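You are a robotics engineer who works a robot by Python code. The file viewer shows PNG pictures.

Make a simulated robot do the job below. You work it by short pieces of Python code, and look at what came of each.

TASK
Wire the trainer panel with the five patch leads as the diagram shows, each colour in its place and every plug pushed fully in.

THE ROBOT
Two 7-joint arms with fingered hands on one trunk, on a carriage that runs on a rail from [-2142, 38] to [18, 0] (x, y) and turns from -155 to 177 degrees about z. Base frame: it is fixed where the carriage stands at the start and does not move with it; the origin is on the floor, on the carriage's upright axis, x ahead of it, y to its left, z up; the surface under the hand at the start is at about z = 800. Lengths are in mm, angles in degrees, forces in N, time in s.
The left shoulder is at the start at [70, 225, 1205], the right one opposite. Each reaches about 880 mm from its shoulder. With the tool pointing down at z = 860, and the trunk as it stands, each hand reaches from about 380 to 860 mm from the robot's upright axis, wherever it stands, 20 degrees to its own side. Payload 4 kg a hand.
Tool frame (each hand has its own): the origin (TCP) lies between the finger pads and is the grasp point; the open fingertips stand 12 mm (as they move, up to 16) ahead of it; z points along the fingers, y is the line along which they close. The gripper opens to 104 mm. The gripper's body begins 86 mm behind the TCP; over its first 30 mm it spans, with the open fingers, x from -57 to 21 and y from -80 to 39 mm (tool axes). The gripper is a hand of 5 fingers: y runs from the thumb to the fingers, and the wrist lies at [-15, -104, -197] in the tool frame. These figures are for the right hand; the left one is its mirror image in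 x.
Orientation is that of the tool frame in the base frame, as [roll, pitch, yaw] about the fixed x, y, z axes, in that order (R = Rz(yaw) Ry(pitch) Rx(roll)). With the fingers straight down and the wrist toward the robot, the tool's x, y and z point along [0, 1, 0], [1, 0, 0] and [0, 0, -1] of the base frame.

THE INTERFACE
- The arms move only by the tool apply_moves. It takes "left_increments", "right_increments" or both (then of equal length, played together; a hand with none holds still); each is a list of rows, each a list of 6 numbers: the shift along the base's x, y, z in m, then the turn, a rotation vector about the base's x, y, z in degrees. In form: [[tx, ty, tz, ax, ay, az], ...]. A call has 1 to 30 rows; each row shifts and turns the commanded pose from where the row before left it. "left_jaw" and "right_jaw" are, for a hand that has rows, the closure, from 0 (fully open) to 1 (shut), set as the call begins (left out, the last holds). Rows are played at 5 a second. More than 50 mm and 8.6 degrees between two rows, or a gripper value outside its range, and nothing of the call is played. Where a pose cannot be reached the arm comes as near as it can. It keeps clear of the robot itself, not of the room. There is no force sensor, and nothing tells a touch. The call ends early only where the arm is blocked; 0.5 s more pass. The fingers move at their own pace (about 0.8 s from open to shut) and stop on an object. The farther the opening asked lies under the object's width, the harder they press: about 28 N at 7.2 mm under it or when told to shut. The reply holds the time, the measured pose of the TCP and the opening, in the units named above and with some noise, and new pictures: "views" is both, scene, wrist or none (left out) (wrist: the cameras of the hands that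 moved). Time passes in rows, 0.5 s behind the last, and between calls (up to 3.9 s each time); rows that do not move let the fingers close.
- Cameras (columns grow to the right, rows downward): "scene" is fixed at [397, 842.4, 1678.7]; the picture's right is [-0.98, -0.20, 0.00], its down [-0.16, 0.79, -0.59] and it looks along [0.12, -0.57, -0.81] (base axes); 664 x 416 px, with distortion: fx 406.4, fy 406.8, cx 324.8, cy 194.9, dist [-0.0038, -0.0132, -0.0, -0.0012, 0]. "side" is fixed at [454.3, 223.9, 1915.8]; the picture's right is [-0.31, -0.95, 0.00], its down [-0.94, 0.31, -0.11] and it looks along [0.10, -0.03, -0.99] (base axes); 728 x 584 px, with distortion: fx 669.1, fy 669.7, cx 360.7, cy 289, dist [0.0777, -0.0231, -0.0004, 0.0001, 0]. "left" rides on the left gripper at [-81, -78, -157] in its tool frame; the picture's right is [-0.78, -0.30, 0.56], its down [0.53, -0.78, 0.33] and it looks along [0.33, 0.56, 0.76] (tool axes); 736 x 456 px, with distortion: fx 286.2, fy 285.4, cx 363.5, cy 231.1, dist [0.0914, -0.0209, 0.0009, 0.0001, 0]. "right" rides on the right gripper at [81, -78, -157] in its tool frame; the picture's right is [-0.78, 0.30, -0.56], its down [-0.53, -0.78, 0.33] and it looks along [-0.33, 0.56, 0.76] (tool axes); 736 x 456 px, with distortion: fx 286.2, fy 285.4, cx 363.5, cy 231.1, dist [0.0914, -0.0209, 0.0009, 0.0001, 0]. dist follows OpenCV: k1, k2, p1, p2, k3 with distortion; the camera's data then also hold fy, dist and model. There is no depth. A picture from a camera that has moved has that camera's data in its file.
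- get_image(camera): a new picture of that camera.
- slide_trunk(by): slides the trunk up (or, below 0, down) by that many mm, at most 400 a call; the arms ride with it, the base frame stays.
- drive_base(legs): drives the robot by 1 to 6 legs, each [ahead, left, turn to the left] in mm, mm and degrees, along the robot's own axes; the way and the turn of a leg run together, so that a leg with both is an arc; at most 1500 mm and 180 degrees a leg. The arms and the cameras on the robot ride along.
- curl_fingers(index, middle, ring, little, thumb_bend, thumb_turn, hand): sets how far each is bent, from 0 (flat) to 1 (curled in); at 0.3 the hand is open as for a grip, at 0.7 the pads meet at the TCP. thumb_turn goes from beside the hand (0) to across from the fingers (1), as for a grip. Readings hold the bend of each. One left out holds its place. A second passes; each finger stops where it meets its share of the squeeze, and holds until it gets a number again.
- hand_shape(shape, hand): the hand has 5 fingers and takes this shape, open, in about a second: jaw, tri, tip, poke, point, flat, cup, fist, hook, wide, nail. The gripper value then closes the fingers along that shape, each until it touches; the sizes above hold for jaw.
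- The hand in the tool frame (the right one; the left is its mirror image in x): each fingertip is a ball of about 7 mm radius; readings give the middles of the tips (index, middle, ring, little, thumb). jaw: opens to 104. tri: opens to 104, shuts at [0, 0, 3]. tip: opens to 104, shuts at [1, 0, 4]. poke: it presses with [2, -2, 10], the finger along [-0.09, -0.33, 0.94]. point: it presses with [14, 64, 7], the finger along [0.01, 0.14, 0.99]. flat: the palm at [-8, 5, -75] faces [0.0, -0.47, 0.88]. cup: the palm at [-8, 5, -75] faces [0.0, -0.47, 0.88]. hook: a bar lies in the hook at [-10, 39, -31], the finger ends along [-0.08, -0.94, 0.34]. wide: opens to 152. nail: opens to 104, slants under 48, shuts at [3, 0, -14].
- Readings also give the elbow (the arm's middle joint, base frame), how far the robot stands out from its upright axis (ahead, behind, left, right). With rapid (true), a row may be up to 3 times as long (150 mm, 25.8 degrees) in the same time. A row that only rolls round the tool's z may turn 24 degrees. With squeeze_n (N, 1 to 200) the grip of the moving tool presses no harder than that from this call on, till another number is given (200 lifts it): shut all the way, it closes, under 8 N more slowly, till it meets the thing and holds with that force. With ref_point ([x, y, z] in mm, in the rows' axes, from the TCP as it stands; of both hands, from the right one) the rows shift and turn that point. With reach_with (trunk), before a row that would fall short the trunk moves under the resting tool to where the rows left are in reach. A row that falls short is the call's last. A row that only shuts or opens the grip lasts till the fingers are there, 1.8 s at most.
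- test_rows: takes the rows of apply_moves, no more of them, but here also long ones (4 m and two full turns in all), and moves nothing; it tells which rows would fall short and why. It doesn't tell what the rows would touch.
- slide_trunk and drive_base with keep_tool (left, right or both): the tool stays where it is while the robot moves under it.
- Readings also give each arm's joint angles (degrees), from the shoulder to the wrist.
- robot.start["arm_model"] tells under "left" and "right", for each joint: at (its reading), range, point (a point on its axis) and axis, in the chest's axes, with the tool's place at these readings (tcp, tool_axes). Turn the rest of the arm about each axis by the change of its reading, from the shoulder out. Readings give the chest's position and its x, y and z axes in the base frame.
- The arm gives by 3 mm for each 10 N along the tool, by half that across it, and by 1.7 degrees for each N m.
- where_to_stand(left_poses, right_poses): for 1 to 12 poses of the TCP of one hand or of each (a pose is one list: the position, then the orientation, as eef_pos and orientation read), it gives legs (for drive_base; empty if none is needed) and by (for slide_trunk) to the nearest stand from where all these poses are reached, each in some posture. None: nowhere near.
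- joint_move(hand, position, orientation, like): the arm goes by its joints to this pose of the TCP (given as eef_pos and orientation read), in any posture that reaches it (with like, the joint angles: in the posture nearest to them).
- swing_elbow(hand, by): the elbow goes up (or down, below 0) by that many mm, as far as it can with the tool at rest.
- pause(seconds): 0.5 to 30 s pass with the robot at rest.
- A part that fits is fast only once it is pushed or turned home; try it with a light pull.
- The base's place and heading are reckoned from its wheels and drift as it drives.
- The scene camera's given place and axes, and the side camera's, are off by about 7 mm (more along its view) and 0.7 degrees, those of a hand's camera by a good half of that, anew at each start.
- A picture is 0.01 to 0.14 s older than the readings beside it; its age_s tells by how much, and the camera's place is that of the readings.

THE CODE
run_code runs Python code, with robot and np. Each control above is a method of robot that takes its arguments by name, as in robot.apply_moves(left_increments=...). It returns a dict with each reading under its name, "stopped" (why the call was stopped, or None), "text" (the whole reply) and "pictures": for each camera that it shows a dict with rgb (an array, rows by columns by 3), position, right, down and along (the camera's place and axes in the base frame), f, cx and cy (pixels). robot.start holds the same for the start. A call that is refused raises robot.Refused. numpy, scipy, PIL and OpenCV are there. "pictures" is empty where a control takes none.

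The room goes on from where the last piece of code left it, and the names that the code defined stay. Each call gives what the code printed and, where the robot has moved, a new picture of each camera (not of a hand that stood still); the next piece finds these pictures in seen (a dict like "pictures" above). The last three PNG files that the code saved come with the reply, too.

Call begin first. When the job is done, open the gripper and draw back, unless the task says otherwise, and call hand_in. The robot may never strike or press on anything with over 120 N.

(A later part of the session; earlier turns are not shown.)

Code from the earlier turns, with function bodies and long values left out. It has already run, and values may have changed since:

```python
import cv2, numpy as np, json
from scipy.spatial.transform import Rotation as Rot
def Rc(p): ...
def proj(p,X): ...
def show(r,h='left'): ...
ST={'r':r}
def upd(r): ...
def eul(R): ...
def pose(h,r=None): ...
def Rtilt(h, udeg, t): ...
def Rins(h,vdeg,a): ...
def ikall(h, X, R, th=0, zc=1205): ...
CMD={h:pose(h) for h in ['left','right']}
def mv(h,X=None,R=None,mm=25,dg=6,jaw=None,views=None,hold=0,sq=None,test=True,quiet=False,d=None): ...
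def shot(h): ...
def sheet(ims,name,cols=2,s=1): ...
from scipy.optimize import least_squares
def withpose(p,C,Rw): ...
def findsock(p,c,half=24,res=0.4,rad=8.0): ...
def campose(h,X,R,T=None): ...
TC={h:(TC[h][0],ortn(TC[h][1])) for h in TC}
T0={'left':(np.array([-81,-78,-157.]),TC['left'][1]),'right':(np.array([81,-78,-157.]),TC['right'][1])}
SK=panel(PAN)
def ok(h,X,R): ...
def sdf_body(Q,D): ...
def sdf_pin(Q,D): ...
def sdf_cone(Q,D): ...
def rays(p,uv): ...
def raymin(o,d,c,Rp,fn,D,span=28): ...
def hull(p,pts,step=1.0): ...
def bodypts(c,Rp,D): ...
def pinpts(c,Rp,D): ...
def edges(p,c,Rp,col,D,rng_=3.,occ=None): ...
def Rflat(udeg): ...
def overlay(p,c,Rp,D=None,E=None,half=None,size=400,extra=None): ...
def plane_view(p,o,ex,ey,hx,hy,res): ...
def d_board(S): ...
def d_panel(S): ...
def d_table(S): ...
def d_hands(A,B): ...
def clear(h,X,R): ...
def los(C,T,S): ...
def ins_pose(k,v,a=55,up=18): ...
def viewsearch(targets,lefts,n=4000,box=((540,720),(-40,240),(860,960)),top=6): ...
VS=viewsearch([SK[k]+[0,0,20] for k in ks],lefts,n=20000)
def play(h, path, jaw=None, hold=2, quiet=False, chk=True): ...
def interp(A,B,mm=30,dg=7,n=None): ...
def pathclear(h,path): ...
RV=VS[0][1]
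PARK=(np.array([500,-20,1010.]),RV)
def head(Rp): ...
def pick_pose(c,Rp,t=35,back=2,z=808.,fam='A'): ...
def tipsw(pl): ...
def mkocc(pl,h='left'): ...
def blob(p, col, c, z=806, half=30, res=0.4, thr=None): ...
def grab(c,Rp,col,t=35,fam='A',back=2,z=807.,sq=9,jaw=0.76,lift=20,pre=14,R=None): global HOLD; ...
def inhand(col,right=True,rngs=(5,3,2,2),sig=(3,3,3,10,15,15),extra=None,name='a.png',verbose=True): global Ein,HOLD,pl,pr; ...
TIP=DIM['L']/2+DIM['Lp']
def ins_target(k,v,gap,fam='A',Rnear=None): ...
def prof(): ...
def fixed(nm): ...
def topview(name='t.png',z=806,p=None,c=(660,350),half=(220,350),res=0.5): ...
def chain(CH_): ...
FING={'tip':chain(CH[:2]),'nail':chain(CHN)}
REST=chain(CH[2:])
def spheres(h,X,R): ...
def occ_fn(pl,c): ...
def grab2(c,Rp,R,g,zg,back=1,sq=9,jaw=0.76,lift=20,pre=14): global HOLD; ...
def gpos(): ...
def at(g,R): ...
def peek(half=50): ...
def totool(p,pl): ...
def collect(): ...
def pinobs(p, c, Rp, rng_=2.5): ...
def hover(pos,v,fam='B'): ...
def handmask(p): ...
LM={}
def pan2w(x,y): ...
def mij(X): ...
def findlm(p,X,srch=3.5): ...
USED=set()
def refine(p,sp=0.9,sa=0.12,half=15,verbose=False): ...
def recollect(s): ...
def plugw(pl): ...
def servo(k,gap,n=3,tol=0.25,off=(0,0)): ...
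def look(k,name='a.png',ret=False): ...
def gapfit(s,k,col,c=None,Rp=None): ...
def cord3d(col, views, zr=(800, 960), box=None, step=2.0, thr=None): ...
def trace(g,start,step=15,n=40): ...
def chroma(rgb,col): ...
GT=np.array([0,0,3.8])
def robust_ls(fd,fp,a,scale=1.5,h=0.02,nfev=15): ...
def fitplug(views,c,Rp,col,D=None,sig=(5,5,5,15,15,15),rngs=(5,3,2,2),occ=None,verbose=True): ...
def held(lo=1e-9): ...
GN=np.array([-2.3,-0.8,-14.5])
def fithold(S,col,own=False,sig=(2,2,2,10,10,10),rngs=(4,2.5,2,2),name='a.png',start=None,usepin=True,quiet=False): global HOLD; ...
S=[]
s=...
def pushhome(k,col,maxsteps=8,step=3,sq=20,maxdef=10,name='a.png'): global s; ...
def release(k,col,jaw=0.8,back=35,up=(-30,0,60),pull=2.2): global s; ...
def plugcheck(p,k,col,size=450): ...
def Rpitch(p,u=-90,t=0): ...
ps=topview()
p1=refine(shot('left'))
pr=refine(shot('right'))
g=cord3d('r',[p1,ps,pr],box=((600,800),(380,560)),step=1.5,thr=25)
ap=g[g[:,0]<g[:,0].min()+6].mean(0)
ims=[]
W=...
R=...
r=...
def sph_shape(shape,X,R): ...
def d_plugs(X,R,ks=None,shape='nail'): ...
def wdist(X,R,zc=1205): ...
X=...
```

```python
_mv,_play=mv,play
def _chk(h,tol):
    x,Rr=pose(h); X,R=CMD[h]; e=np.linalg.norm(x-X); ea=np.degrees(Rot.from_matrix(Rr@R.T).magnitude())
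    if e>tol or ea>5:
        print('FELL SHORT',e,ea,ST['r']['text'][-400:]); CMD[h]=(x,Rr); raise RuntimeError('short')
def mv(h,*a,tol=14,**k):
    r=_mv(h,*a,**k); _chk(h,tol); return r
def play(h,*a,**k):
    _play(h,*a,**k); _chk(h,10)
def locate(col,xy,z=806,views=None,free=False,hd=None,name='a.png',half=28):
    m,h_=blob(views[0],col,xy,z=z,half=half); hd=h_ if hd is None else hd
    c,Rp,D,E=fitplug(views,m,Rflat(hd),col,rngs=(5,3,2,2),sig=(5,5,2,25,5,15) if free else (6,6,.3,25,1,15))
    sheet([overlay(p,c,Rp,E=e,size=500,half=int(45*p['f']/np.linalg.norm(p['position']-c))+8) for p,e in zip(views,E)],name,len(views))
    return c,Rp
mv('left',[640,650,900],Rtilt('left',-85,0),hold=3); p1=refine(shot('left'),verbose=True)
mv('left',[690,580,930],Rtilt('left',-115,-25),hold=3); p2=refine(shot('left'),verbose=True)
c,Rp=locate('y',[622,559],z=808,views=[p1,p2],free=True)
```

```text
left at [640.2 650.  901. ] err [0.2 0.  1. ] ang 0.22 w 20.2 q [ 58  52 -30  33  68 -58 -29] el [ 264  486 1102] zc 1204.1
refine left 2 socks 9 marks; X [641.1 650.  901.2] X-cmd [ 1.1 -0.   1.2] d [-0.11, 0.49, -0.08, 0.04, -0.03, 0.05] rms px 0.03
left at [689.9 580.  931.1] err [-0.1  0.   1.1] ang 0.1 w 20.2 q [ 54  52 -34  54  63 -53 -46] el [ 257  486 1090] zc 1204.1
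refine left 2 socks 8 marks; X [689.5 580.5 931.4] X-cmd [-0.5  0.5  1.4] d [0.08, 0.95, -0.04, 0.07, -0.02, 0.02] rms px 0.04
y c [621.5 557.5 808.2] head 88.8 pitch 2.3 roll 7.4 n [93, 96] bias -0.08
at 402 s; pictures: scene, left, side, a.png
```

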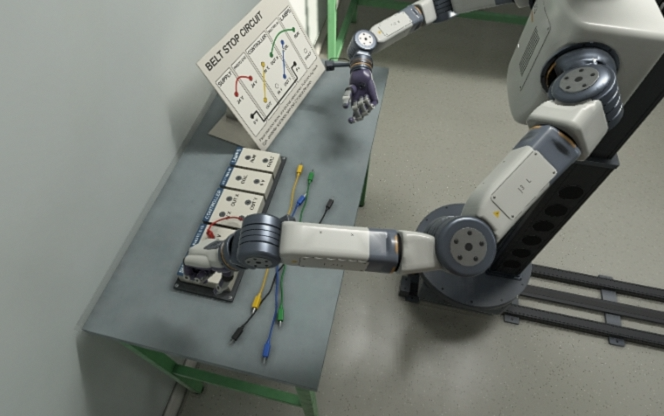

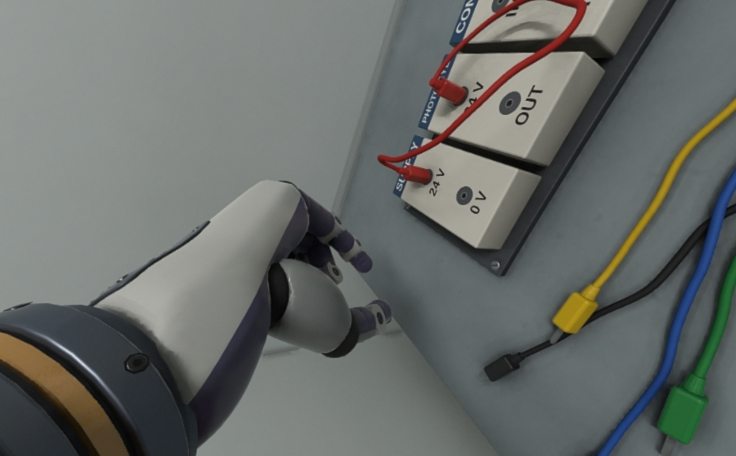

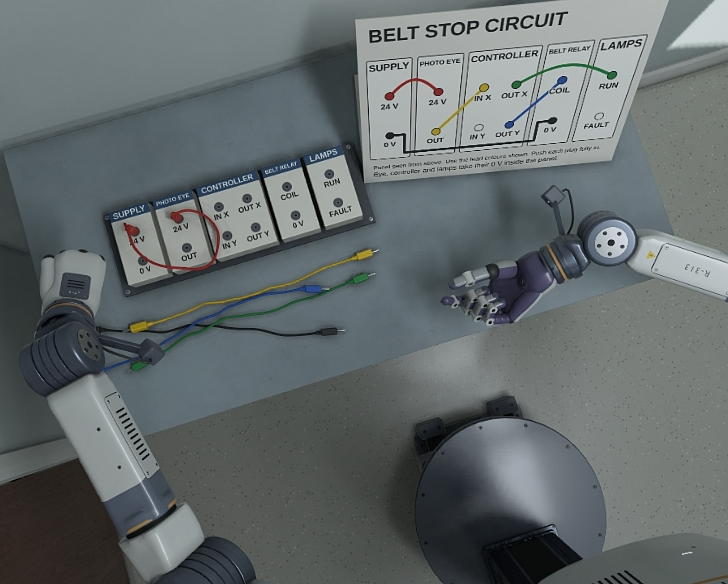

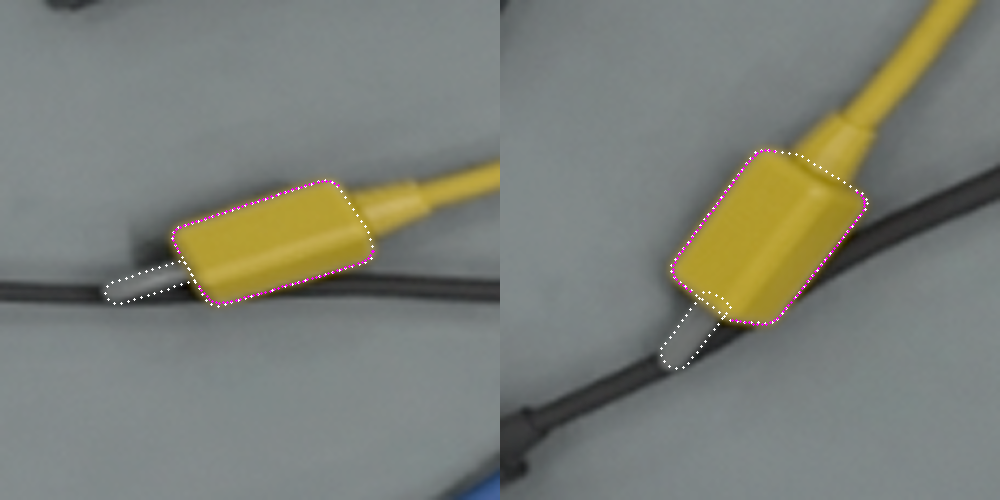

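```python
def tipgrab(c,Rp,u,zg=809.3,back=0,lift=25,sq=18):
    if ST['r']['left_shape']!='tip': upd(robot.hand_shape(shape='tip',hand='left'))
    R=Rtilt('left',u,0); Xh=np.array(c)+[0,0,70]; path=interp(CMD['left'],(Xh,R)); print(pathclear('left',path),clear('left',np.array([c[0],c[1],zg+3.8]),R)); play('left',path,jaw=0.8,hold=1,quiet=True)
    grab2(c,Rp,R,GT,zg,back=back,sq=sq,jaw=0.8,lift=lift); print('held',held())
def laydown(xy,u,surf=800.,zc=None,raise_=45):
    R=Rtilt('left',u,0); zg=surf+10.0+3.8
    play('left',interp(CMD['left'],(np.array([xy[0],xy[1],zg+14]),R),mm=10,dg=5),hold=2,quiet=True); print('held',held())
    pl=refine(shot('left')); e=pl['X']-CMD['left'][0]
    mv('left',np.array([xy[0],xy[1],zg])-e,mm=4,hold=2,quiet=True); mv('left',jaw=0.74,hold=5,quiet=True); mv('left',d=[0,0,raise_],mm=9,hold=1,quiet=True)
tipgrab(c,Rp,head(Rp)+180,zg=810.5,back=-3,lift=30)
ims=[]; peek(80)
laydown([506,500],-85)
mv('left',d=[-25,70,20],hold=3,quiet=True); p1=refine(shot('left'),verbose=True)
c,Rp=locate('y',[506,500],views=[p1]); sheet(ims,'b.png',1,3)
```

```text
{'table': 67, 'panel': 45, 'board': 426, 'other': 382} {'table': 3, 'panel': 14, 'board': 411, 'other': 373}
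pose error [-0.2 -0.  -0.8] socks 12
down   19.1 [0.4, 17.4, 4.1] [0.3, -17.8, 2.5]
  z short by 1.4
closed 6.3 [-1.6, 7.7, 4.3] [0.1, -12.7, 3.2]
lifted 6.3 [-1.6, 7.7, 4.3] [0.0, -12.8, 3.8]
held 20.6
6.3 [[-1.6, 7.7, 4.3], [0.0, -12.8, 3.8]]
held 19.3
refine left 2 socks 6 marks; X [481.2 570.1 879.7] X-cmd [-0.6 -1.   1.7] d [-0.52, 0.11, 0.04, -0.02, 0.0, 0.01] rms px 0.03
y c [503.6 501.9 806. ] head 113.6 pitch -0.1 roll -8.1 n [76] bias -0.04
at 420 s; pictures: scene, left, side, a.png, b.png
```

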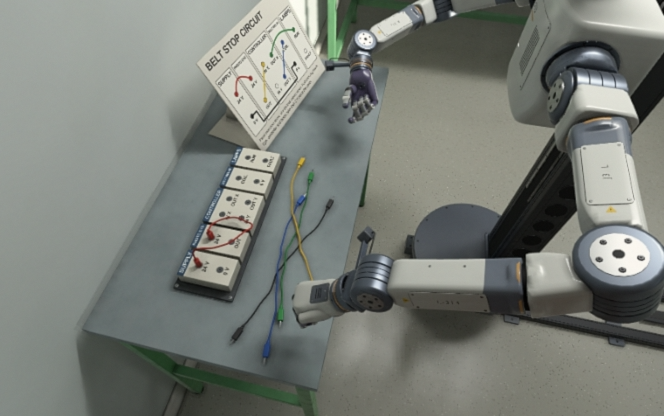

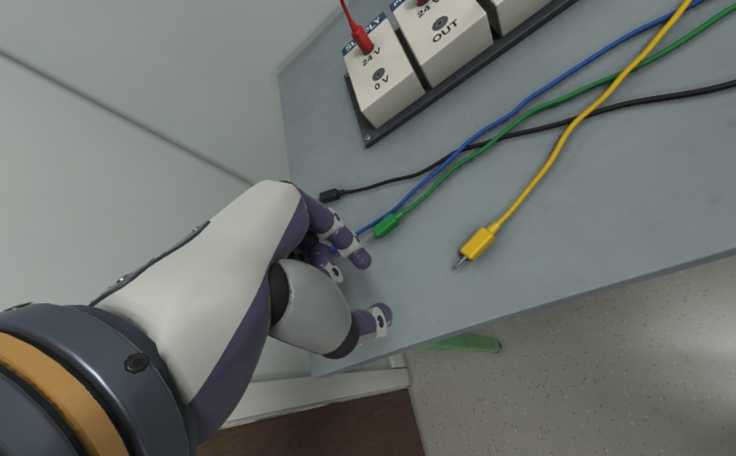

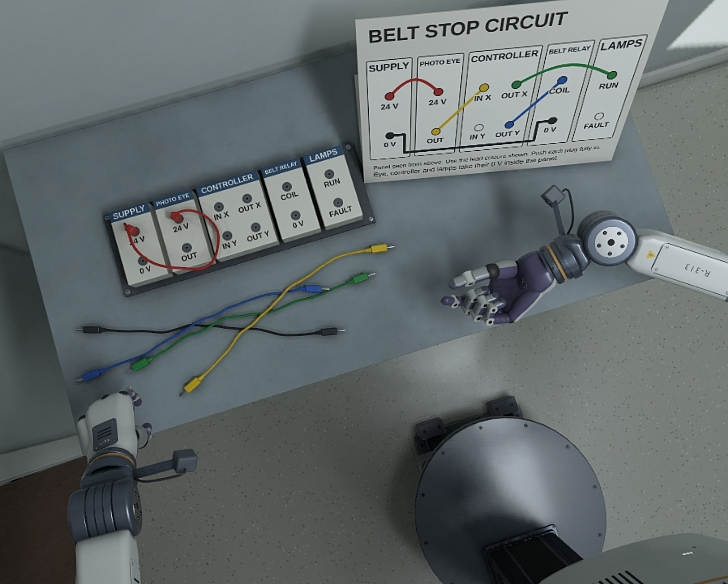

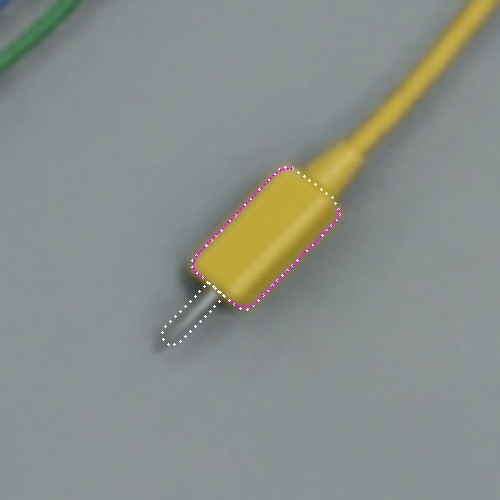

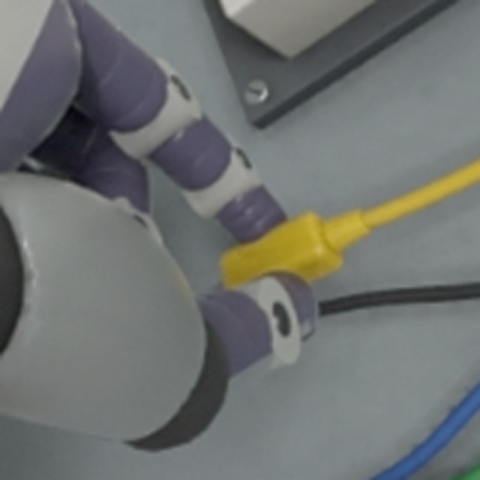

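```python
def nailgrab(c,Rp,surf=800.,back=4.5,pre=60):
    global ims
    mv('left',d=[0,0,25],quiet=True)
    if ST['r']['left_shape']!='nail': upd(robot.hand_shape(shape='nail',hand='left'))
    R=Rtilt('left',head(Rp)+180,-50)
    T_=at(c+[0,0,pre],R); path=interp(CMD['left'],T_); print(pathclear('left',path),clear('left',*at(c+[0,0,3],R)))
    play('left',path,jaw=0.77,hold=1)
    grab2(c,Rflat(head(Rp)),R,GN,surf+8.9,back=back,sq=12,jaw=0.77,lift=18); print('held',held())
    ims=[]; peek()
def upright(pos,v,mid=None):
    A=CMD['left']; C=hover(pos,v); g0=A[0]+A[1]@GN
    B=(np.array(mid,float) if mid is not None else np.array([g0[0],g0[1],max(g0[2],C[0][2])+15]),interp(A,C,n=2)[0][1])
    print(pathclear('left',interp(A,B)+interp(B,C)))
    play('left',interp(A,B,mm=10,dg=5),hold=0,quiet=True); peek()
    if held()<15: raise RuntimeError('lost')
    play('left',interp(B,C,mm=12,dg=5),hold=2); peek()
def inspect(col,pos,vs=(-75,-45,-15)):
    global S
    S=[]
    for v in vs:
        T_=hover(pos,v); path=interp(CMD['left'],T_,mm=10,dg=7); cl=pathclear('left',path)
        if min(cl.values())<12: print('too near',v,cl); continue
        play('left',path,hold=4,quiet=True); S.append(collect())
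    return fithold(S,col)
nailgrab(c,Rp)
upright([690,310,885],-45,mid=[560,420,900]); sheet(ims,'b.png',3,4)
RVIEW2=(VS[0][0]+[-10,-140,-25],RV); path=interp(CMD['right'],RVIEW2); print(pathclear('right',path)); play('right',path,hold=2)
inspect('y',[690,310,885])
```

```text
{'table': 58, 'panel': 118, 'board': 296, 'other': 208} {'table': 1, 'panel': 112, 'board': 284, 'other': 203}
left at [499.4 514.8 858.9] err [0.1 1.1 0.5] ang 0.07 w 24.4 q [ 26  53 -40  99  -2 -97  34] zc 1207.0
pose error [-1.3 -0.3 -0. ] socks 0
down   24.4 [-1.7, 19.3, -13.6] [-1.7, -20.6, -15.0]
  z short by 1.2
closed 6.9 [-4.4, 9.5, -12.8] [-2.6, -12.5, -15.0]
lifted 6.9 [-4.4, 9.5, -12.8] [-2.6, -12.5, -15.0]
held 22.2
6.9 [[-4.4, 9.5, -12.8], [-2.6, -12.5, -15.0]]
{'table': 32, 'panel': 60, 'board': 197, 'other': 190}
6.9 [[-4.4, 9.5, -12.8], [-2.6, -12.5, -15.0]]
left at [691.1 307.3 906.1] err [-2.8  0.   2.2] ang 0.14 w 6.5 q [ 26  27 -10  92  17 -62  70] zc 1205.4
6.5 [[-2.1, 9.8, -13.3], [-1.9, -12.7, -14.8]]
{'table': 69, 'panel': 121, 'board': 60, 'other': 163}
right at [566.9 129.9 930. ] err [-1.8 -1.   1.5] ang 0.28 w 25.3 q [ 53  17 -67  68 -55  54 -56] zc 1205.5
hold [  0.2  -2.6 -10. ] [0.676, -0.037, 0.736] tip [18.4 -3.6  9.9] sd [0.18, 0.33, 0.31] n [33, 46, 44] marks [(24, 0), (30, 0), (35, 0)] pin [(-0.2, 3.8), (0.3, 3.8), (-0.2, 3.8)] tips in plug [[-4.5, -12.1, 1.7], [-4.6, 10.4, 0.8]]
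at 445 s; pictures: scene, right, left, side, b.png, a.png
```

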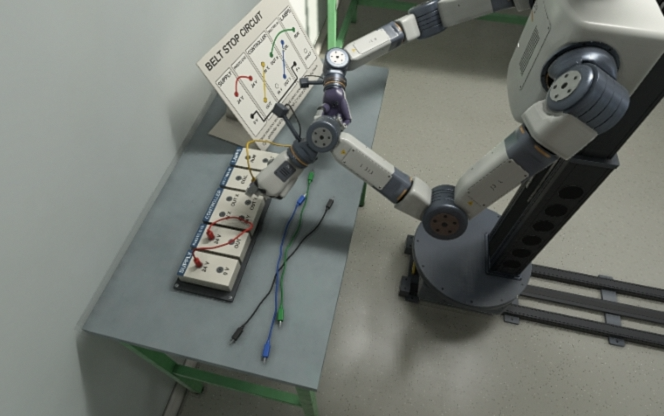

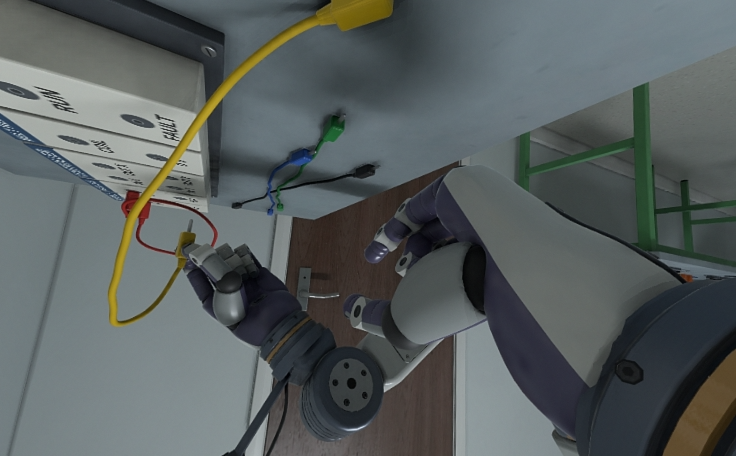

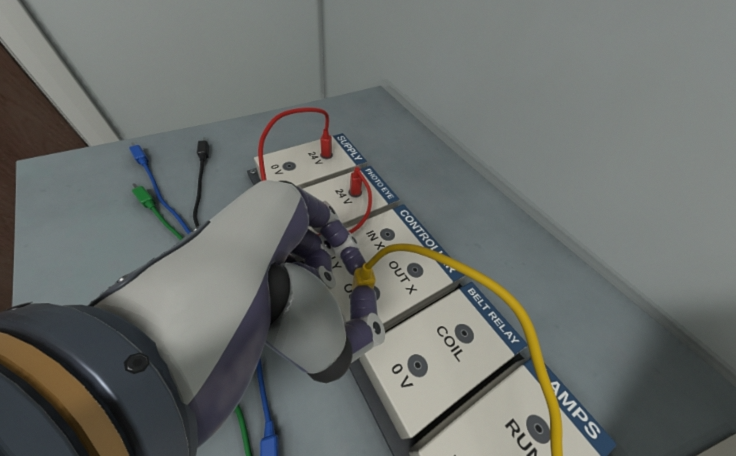

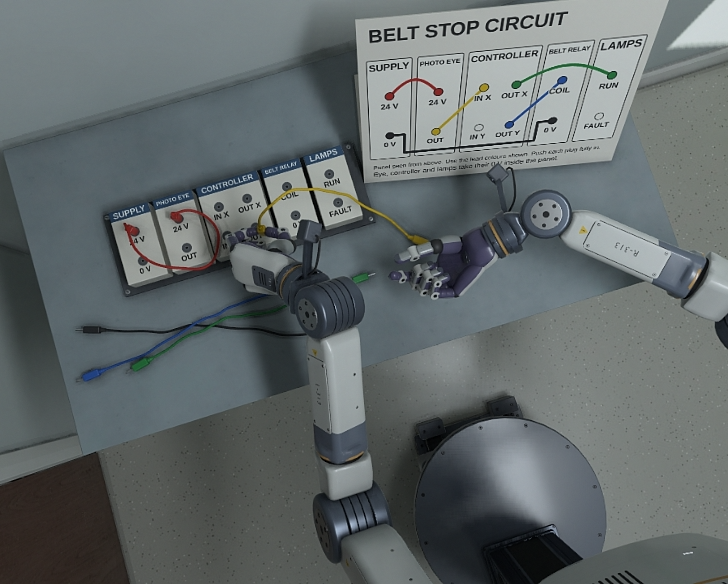

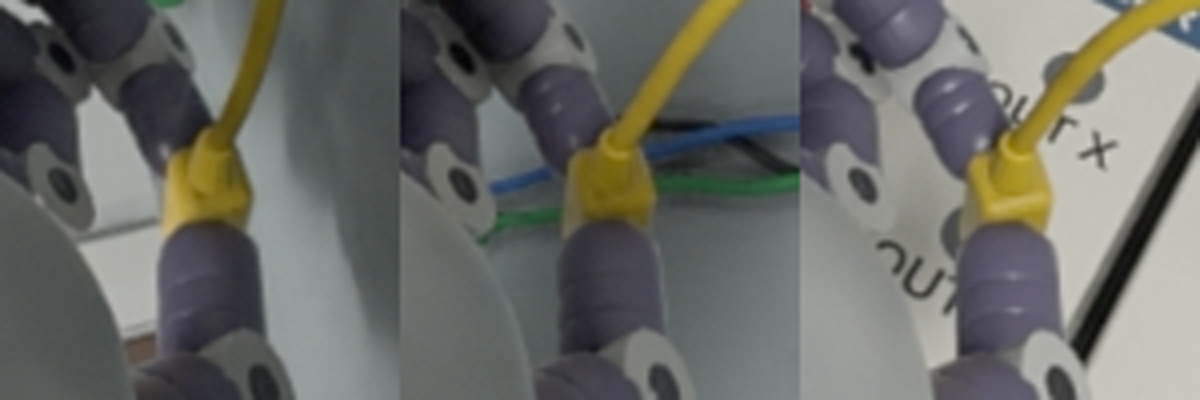

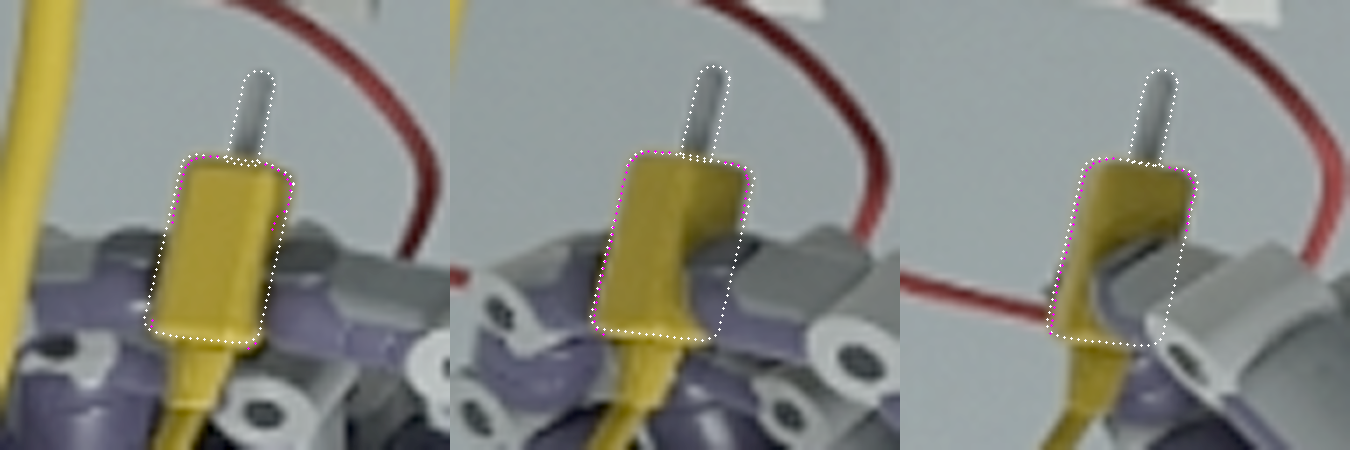

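```python
def refine(p,sp=1.0,sa=0.12,verbose=False):
    h=p['h']; R=p['Rm']; X=(p['Xm']+p['position']-R@T0[h][0])/2
    def mk(d): return X+d[:3],Rot.from_rotvec(d[3:],degrees=True).as_matrix()@R
    d=np.zeros(6); e=0; obs={}; ns=0
    for ps_ in range(2):
        q=withpose(p,*campose(h,*mk(d))); first=(ps_==0 or not obs); obs={};pts={}
        for k in SK:
            if k in USED: continue
            uv=proj(q,SK[k])[0]
            if (SK[k]-q['position'])@Rc(q)[2]<20 or not(0<uv[0]<736 and 0<uv[1]<456): continue
            f=findsock(q,SK[k],half=24 if first else 15)
            if f and abs(f[2]-8)<0.8: obs[k]=f[0];pts[k]=SK[k]
        ns=len(obs)
        if ps_==1 or ns<2:
            for k,Xl in LM.items():
                f=findlm(q,Xl,3.5 if first else 2.0)
                if f is not None: obs[k]=f;pts[k]=Xl
        for rep in range(3):
            kk=list(obs)
            if not kk: break
            w=np.array([0.12 if k in SK else 0.2 for k in kk])[:,None]
            def res(d): return np.r_[((proj(withpose(p,*campose(h,*mk(d))),[pts[k] for k in kk])-np.array([obs[k] for k in kk]))/w).ravel(),d[:3]/sp,d[3:]/sa]
            f=least_squares(res,d,loss='soft_l1',f_scale=2); d=f.x; er=np.linalg.norm(f.fun[:-6].reshape(-1,2)*w,axis=1); e=np.sqrt(np.mean(er**2))
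            if er.max()<0.45: break
            obs.pop(kk[int(er.argmax())])
    p['obs']=obs
    q=withpose(p,*campose(h,*mk(d))); q['X'],q['R']=mk(d); q['raw']=p
    if verbose: print('refine',h,ns,'socks',len(obs),'all; X',q['X'],'X-cmd',q['X']-p['Xc'],'d',d.round(2).tolist(),'rms px %.2f'%e)
    return q
def recollect(s):
    pl=refine(s['pl']['raw']); pr=refine(s['pr']['raw'],verbose=True)
    return dict(pl=pl,pr=pr,l=totool(pl,pl),r=totool(pr,pl),n=(len(pl['obs']),len(pr['obs'])))
S=[recollect(s) for s in S]; fithold(S,'y')
```

```text
refine right 4 socks 9 all; X [569.9 129.5 927.9] X-cmd [ 1.2 -1.5 -0.6] d [2.5, -0.76, -1.64, 0.03, 0.04, -0.03] rms px 0.12
refine right 5 socks 10 all; X [569.8 129.3 928.1] X-cmd [ 1.1 -1.6 -0.4] d [2.46, -0.8, -1.56, 0.02, 0.04, -0.03] rms px 0.10
refine right 3 socks 7 all; X [569.8 129.7 928. ] X-cmd [ 1.1 -1.3 -0.5] d [2.41, -0.62, -1.62, -0.0, 0.01, -0.05] rms px 0.08
hold [-0.5 -0.9 -7.4] [0.676, -0.026, 0.736] tip [17.8 -1.6 12.5] sd [0.18, 0.3, 0.29] n [32, 47, 45] marks [(24, 9), (30, 10), (35, 7)] pin [(-0.05, 3.7), (-0.0, 3.8), (-0.1, 3.8)] tips in plug [[-5.7, -10.1, 4.1], [-6.1, 12.4, 2.5]]
at 445 s; pictures: a.png
```

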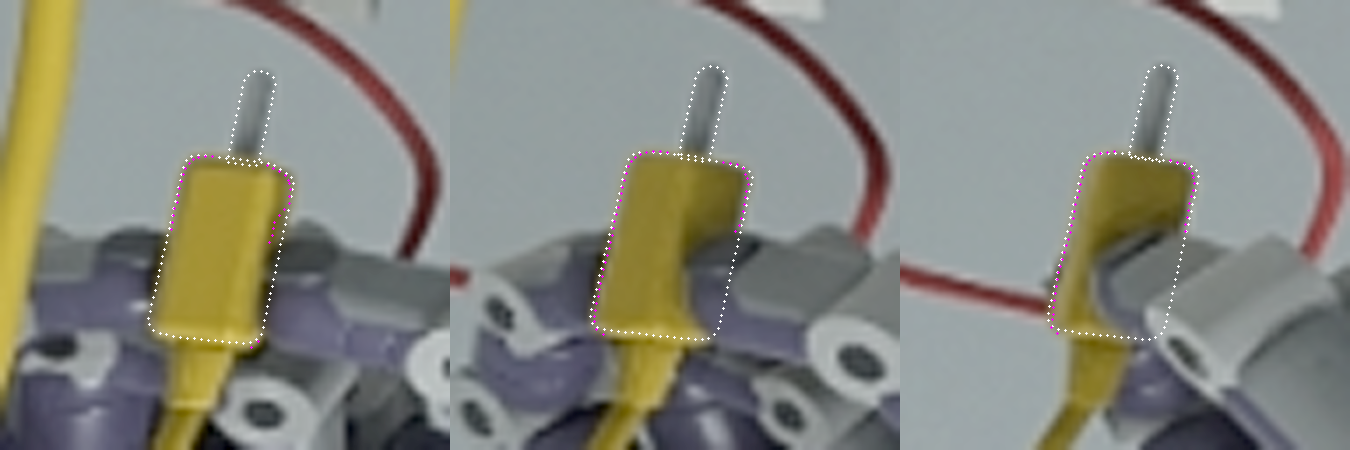

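```python
def approach(k,v,high=70,off=(6,0),gap=3.5):
    global s
    T_=hover(SK[k]+[0,0,7],v); H=(T_[0]+[off[0],off[1],high],T_[1]); A=CMD['left']
    M=(np.array([A[0][0],A[0][1],max(A[0][2],H[0][2])]),A[1])
    path=interp(A,M,mm=12)+interp(M,H,mm=12,dg=6); print(pathclear('left',path),clear('left',*T_),d_plugs(*hover(SK[k]+[0,0,-14],v)))
    play('left',path,hold=1,quiet=True); mv('left',T_[0]+[off[0],off[1],8],T_[1],mm=8,quiet=True); mv('left',*T_,mm=5,hold=4)
    servo(k,gap,n=3,tol=.4); s=look(k)
approach('POUT',-30,high=75)
```

```text
{'table': 112, 'panel': 73, 'board': 186, 'other': 101} {'table': 67, 'panel': 25, 'board': 288, 'other': 227} {'S24': 33, 'P24': 32}
left at [721.  438.2 872.2] err [-0.1  0.   2.2] ang 0.37 w 6.4 q [ 28  28  -4  75  12 -50  75] el [224 387 950] zc 1205.2
  tip-socket [-0.11, 0.14, 9.22] axis [0.006, -0.001] marks 20
  tip-socket [-1.08, -0.13, 3.63] axis [0.007, -0.001] marks 19
  tip-socket [1.01, 0.53, 3.5] axis [0.006, -0.001] marks 19
  tip-socket [0.26, 0.07, 3.23] axis [0.007, -0.0] marks 18
  model tip [0.26, 0.07, 3.23] right pin off None w 6.4 [[-4.4, 8.4, -12.5], [-1.9, -12.7, -14.8]] (18, 10)
at 455 s; pictures: scene, left, side, a.png
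```

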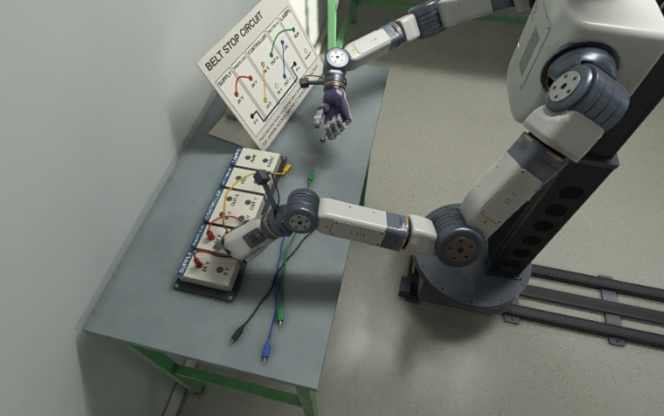

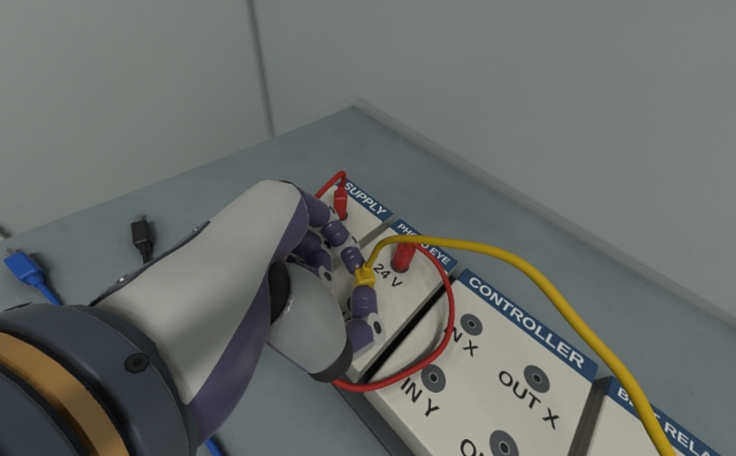

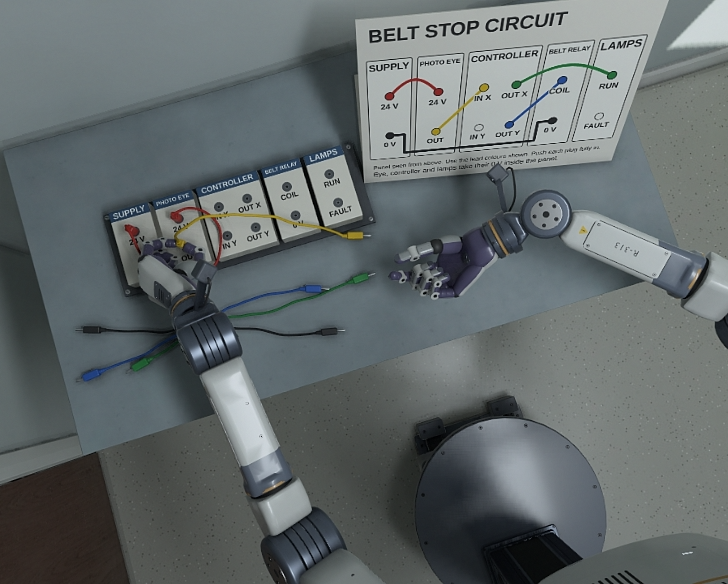

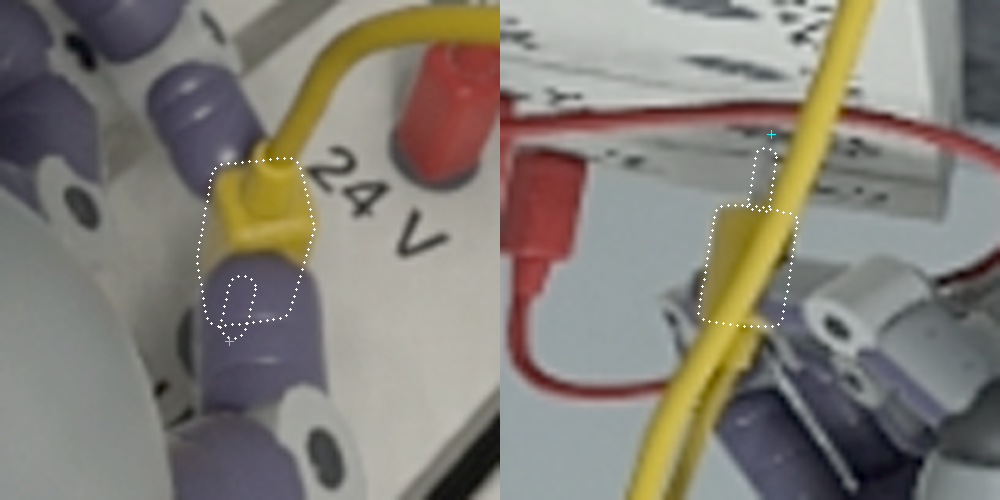

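```python
def enter(k,col,steps=(3.5,3,3)):
    global s
    IM=[]
    for dz in steps:
        c_,R_=plugw(s['pl']); e=(c_+R_[:,0]*TIP-SK[k]); cor=-np.clip(e[:2],-.5,.5)*0.6
        mv('left',d=[cor[0],cor[1],-dz],mm=1.5,hold=3,quiet=True); s,ims=look(k,ret=True); g,im=gapfit(s,k,col); IM.append(im)
    sheet(IM,'a.png',3); return g
enter('POUT','y')
```

```text
model tip [-0.3, -0.89, -0.32] right pin off None w 6.4 [[-4.4, 8.4, -12.5], [-1.9, -12.7, -14.8]] (18, 10)
    gap 13.6 foot xy [-0.2 -0.8] axis [0.02, 0.01] slip [ 0.  0. -0.] X-cmd [-0.5 -0.3  2.1] n 30
  model tip [-0.09, 0.07, -2.64] right pin off None w 6.5 [[-4.4, 8.4, -12.5], [-1.9, -12.7, -14.8]] (17, 10)
    gap 11.2 foot xy [-0.1  0.2] axis [0.01, 0.01] slip [ 0.1  0.  -0.2] X-cmd [-0.4  0.3  2.7] n 31
  model tip [-0.32, 0.18, -4.52] right pin off None w 6.6 [[-4.4, 8.4, -12.5], [-1.9, -12.7, -14.8]] (18, 12)
    gap 9.5 foot xy [-0.1  0.2] axis [0.02, 0.0] slip [0. 0. 0.] X-cmd [-0.6  0.5  3.8] n 30
at 459 s; pictures: scene, left, side, a.png
```

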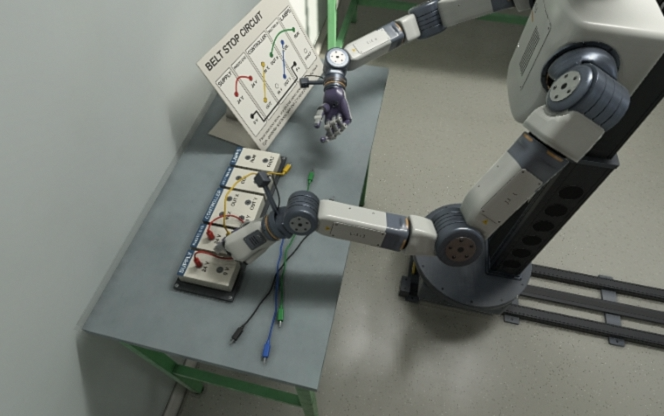

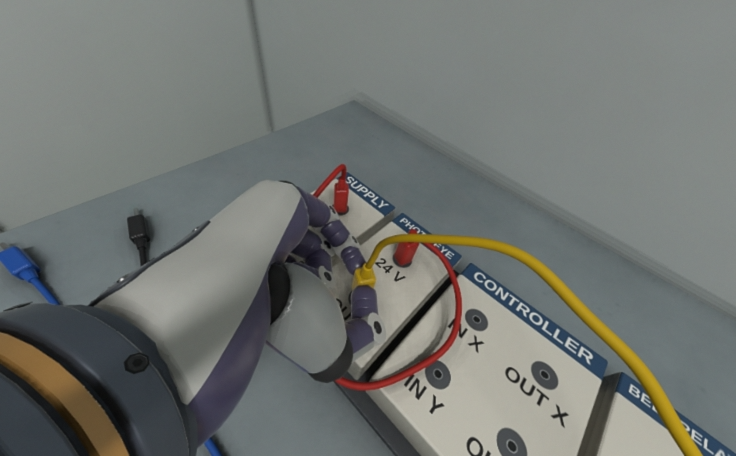

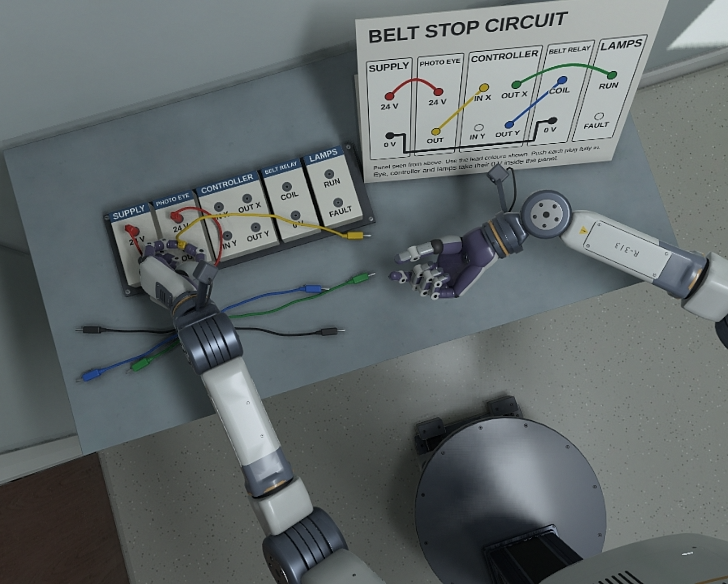

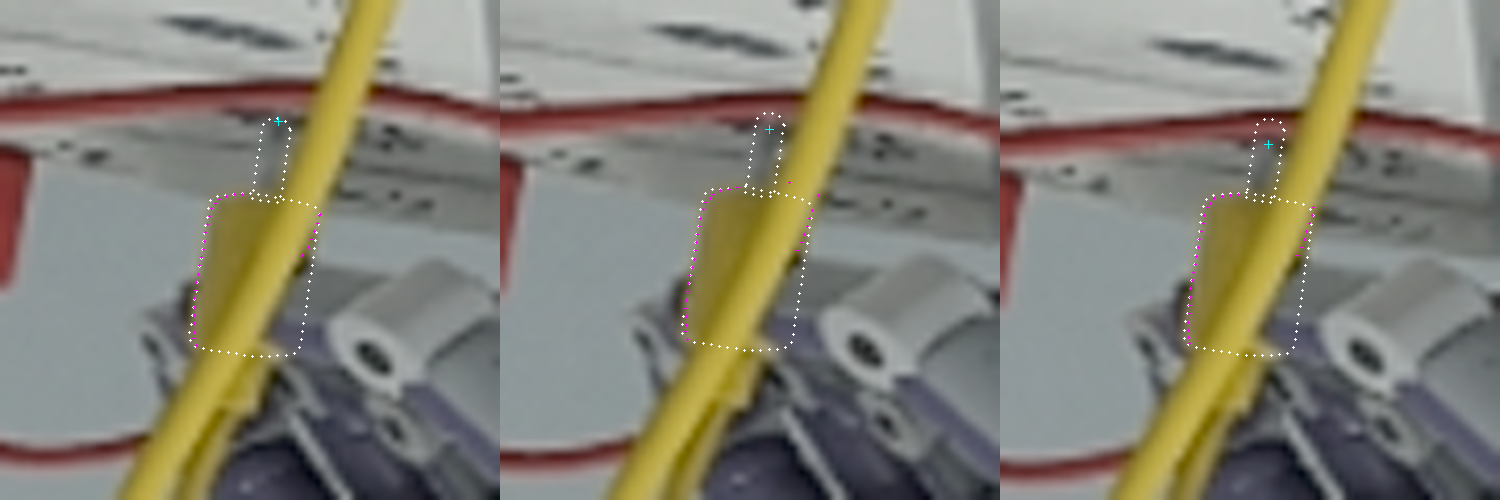

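```python
def pushhome(k,col,base,maxsteps=9,step=3,sq=20,maxdef=10.5,name='a.png'):
    global s,BASE
    BASE=base; mv('left',jaw=1.0,sq=sq,hold=2,quiet=True); IM=[]; gl=None
    for i in range(maxsteps):
        mv('left',d=[0,0,-step],mm=1.5,hold=3,quiet=True,tol=18); s=collect(); g,im=gapfit(s,k,col); IM.append(im)
        df=s['pl']['X'][2]-CMD['left'][0][2]-base
        if (g<1.5 and gl is not None and gl<1.5) or df>maxdef or held()<16: break
        if g<1.5: step=2
        gl=g
    print('tips',ST['r']['left_fingertips'],held())
    sheet(IM[-4:],name,4); return g
def release(k,col,jaw=0.8,back=35,up=(-30,0,60),pull=1.5):
    global s
    dz=s['pl']['X'][2]-CMD['left'][0][2]-BASE
    mv('left',d=[0,0,dz+pull],mm=2,hold=3,quiet=True); s=collect(); g,im=gapfit(s,k,col)
    mv('left',d=[0,0,-pull],hold=1,quiet=True); mv('left',jaw=jaw,hold=5,quiet=True)
    Rl=CMD['left'][1]; mv('left',d=-Rl[:,2]*back,mm=7,hold=1,quiet=True); mv('left',d=up,mm=12,hold=2,quiet=True)
    USED.add(k); return im
pushhome('POUT','y',2.1)
```

```text
gap 6.9 foot xy [-1.4  0.3] axis [0.0, 0.0] slip [-0.3  0.   0.5] X-cmd [-1.4  0.6  3.7] n 30
    gap 6.1 foot xy [-1.5  0.4] axis [0.01, 0.0] slip [-0.3  0.   0.6] X-cmd [-1.5  0.7  5.9] n 30
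    gap 5.0 foot xy [-1.2  0.1] axis [0.0, 0.0] slip [-0.3  0.   1.6] X-cmd [-1.1  0.4  6.7] n 30
    gap 4.7 foot xy [-0.6  0.4] axis [-0.0, 0.0] slip [-0.   0.   1.9] X-cmd [-0.8  0.7  9.2] n 31
    gap 2.1 foot xy [-1.6  0.5] axis [-0.01, 0.0] slip [-0.6  0.   3.1] X-cmd [-1.1  0.8  8.4] n 28
    gap -0.2 foot xy [-1.6  0.4] axis [-0.02, 0.0] slip [-0.5  0.   2. ] X-cmd [-1.   0.7 10.2] n 23
    gap -0.3 foot xy [-1.6  0.5] axis [-0.02, 0.0] slip [-0.6  0.   2. ] X-cmd [-1.   0.8 12.1] n 22
tips [[-4.9, 9.3, -14.4], [8.4, -2.6, -59.6], [24.7, -5.2, -65.6], [36.9, -6.3, -70.9], [-3.5, -12.0, -15.6]] 21.4
at 468 s; pictures: scene, left, side, a.png
```

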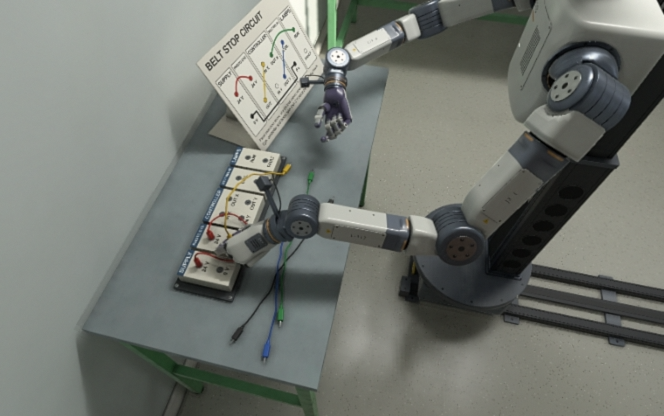

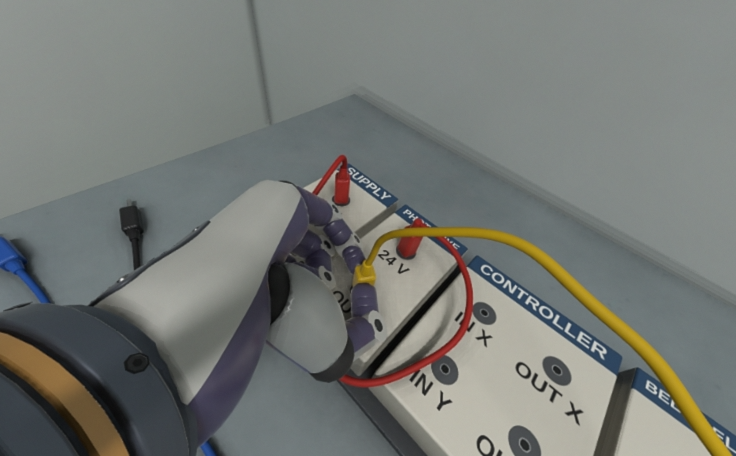

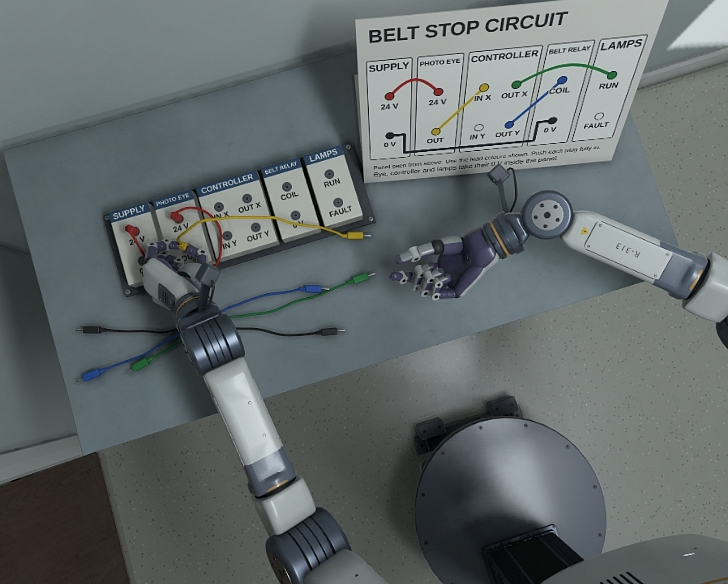

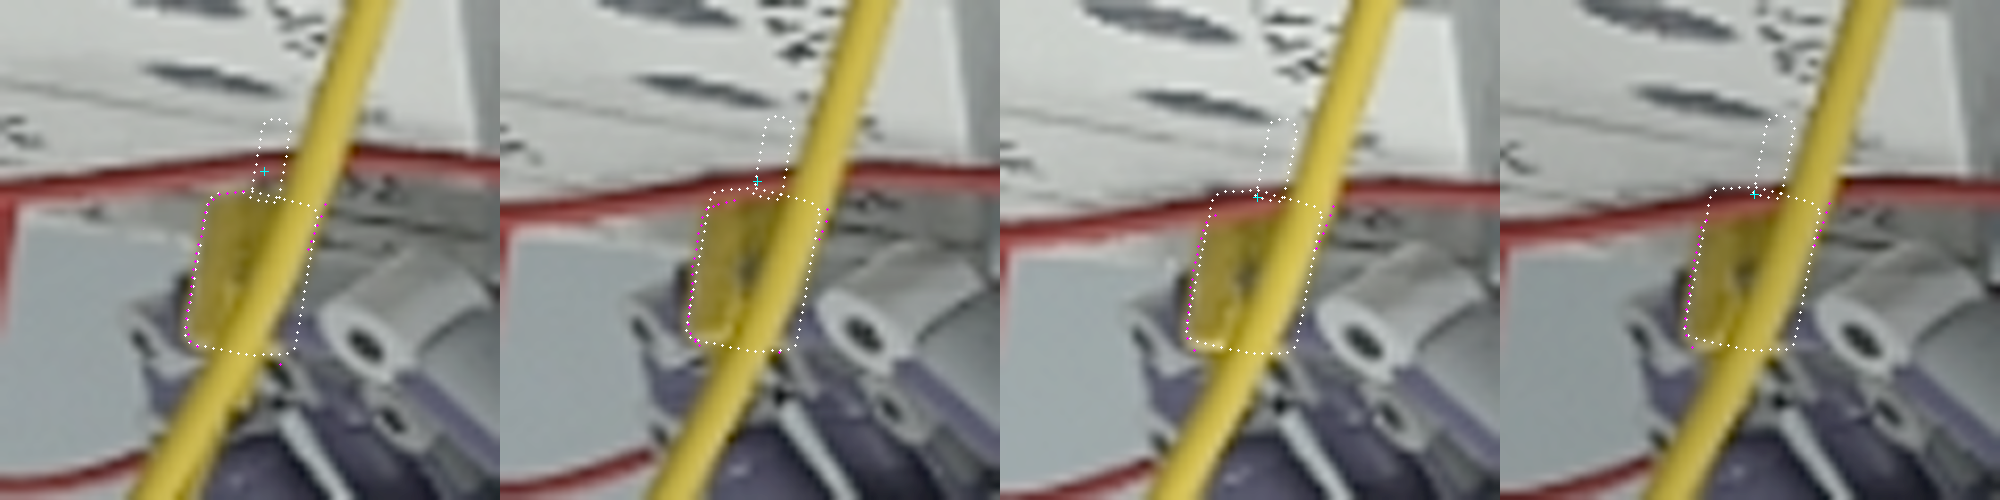

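```python
im=release('POUT','y',up=(-40,0,60))
mv('right',*PARK)
def lowview(C,v=45,a=88):
    R=Rins('left',v,a); X=np.array(C,float)-R@TC['left'][0]; return X,R
T_=lowview([590,440,880]); H=(T_[0]+[-40,0,60],T_[1]); path=interp(CMD['left'],(np.array([640,450,1010.]),Rtilt('left',-90,0)))
path+=interp(path[-1],H)+interp(H,T_); print(len(path),pathclear('left',path),T_[0])
play('left',path,hold=4); p1=refine(shot('left'),verbose=True)
sheet([plugcheck(p1,k,col) for k,col in [('S24','r'),('P24','r'),('POUT','y')]],'a.png',3)
```

```text
gap 0.6 foot xy [-2.   0.1] axis [-0.04, -0.0] slip [-0.9  0.   2.3] X-cmd [-0.8  0.4  1.2] n 26
right at [ 498.9  -21.1 1011.2] err [-1.1 -1.1  1.2] ang 0.28 w 25.3 q [ 50  46 -61  99 -50  56 -47] el [ 267 -458 1051] zc 1204.7
28 {'table': 59, 'panel': 71, 'board': 305, 'other': 340} [762.  502.9 956.9]
left at [761.  502.7 956.7] err [-1.  -0.2 -0.2] ang 0.32 w 21.3 q [ 32  40 -23  68 -31 -10 -13] zc 1206.6
refine left 1 socks 5 all; X [760.3 503.5 956.7] X-cmd [-1.7  0.5 -0.2] d [-0.91, 0.71, -0.54, 0.1, 0.07, 0.02] rms px 0.07
S24 r gap 0.46 good edges 116 of 116 dist 195
P24 r gap 0.86 good edges 9 of 14 dist 180
POUT y gap 0.63 good edges 164 of 165 dist 131
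at 484 s; pictures: scene, right, left, side, a.png
```

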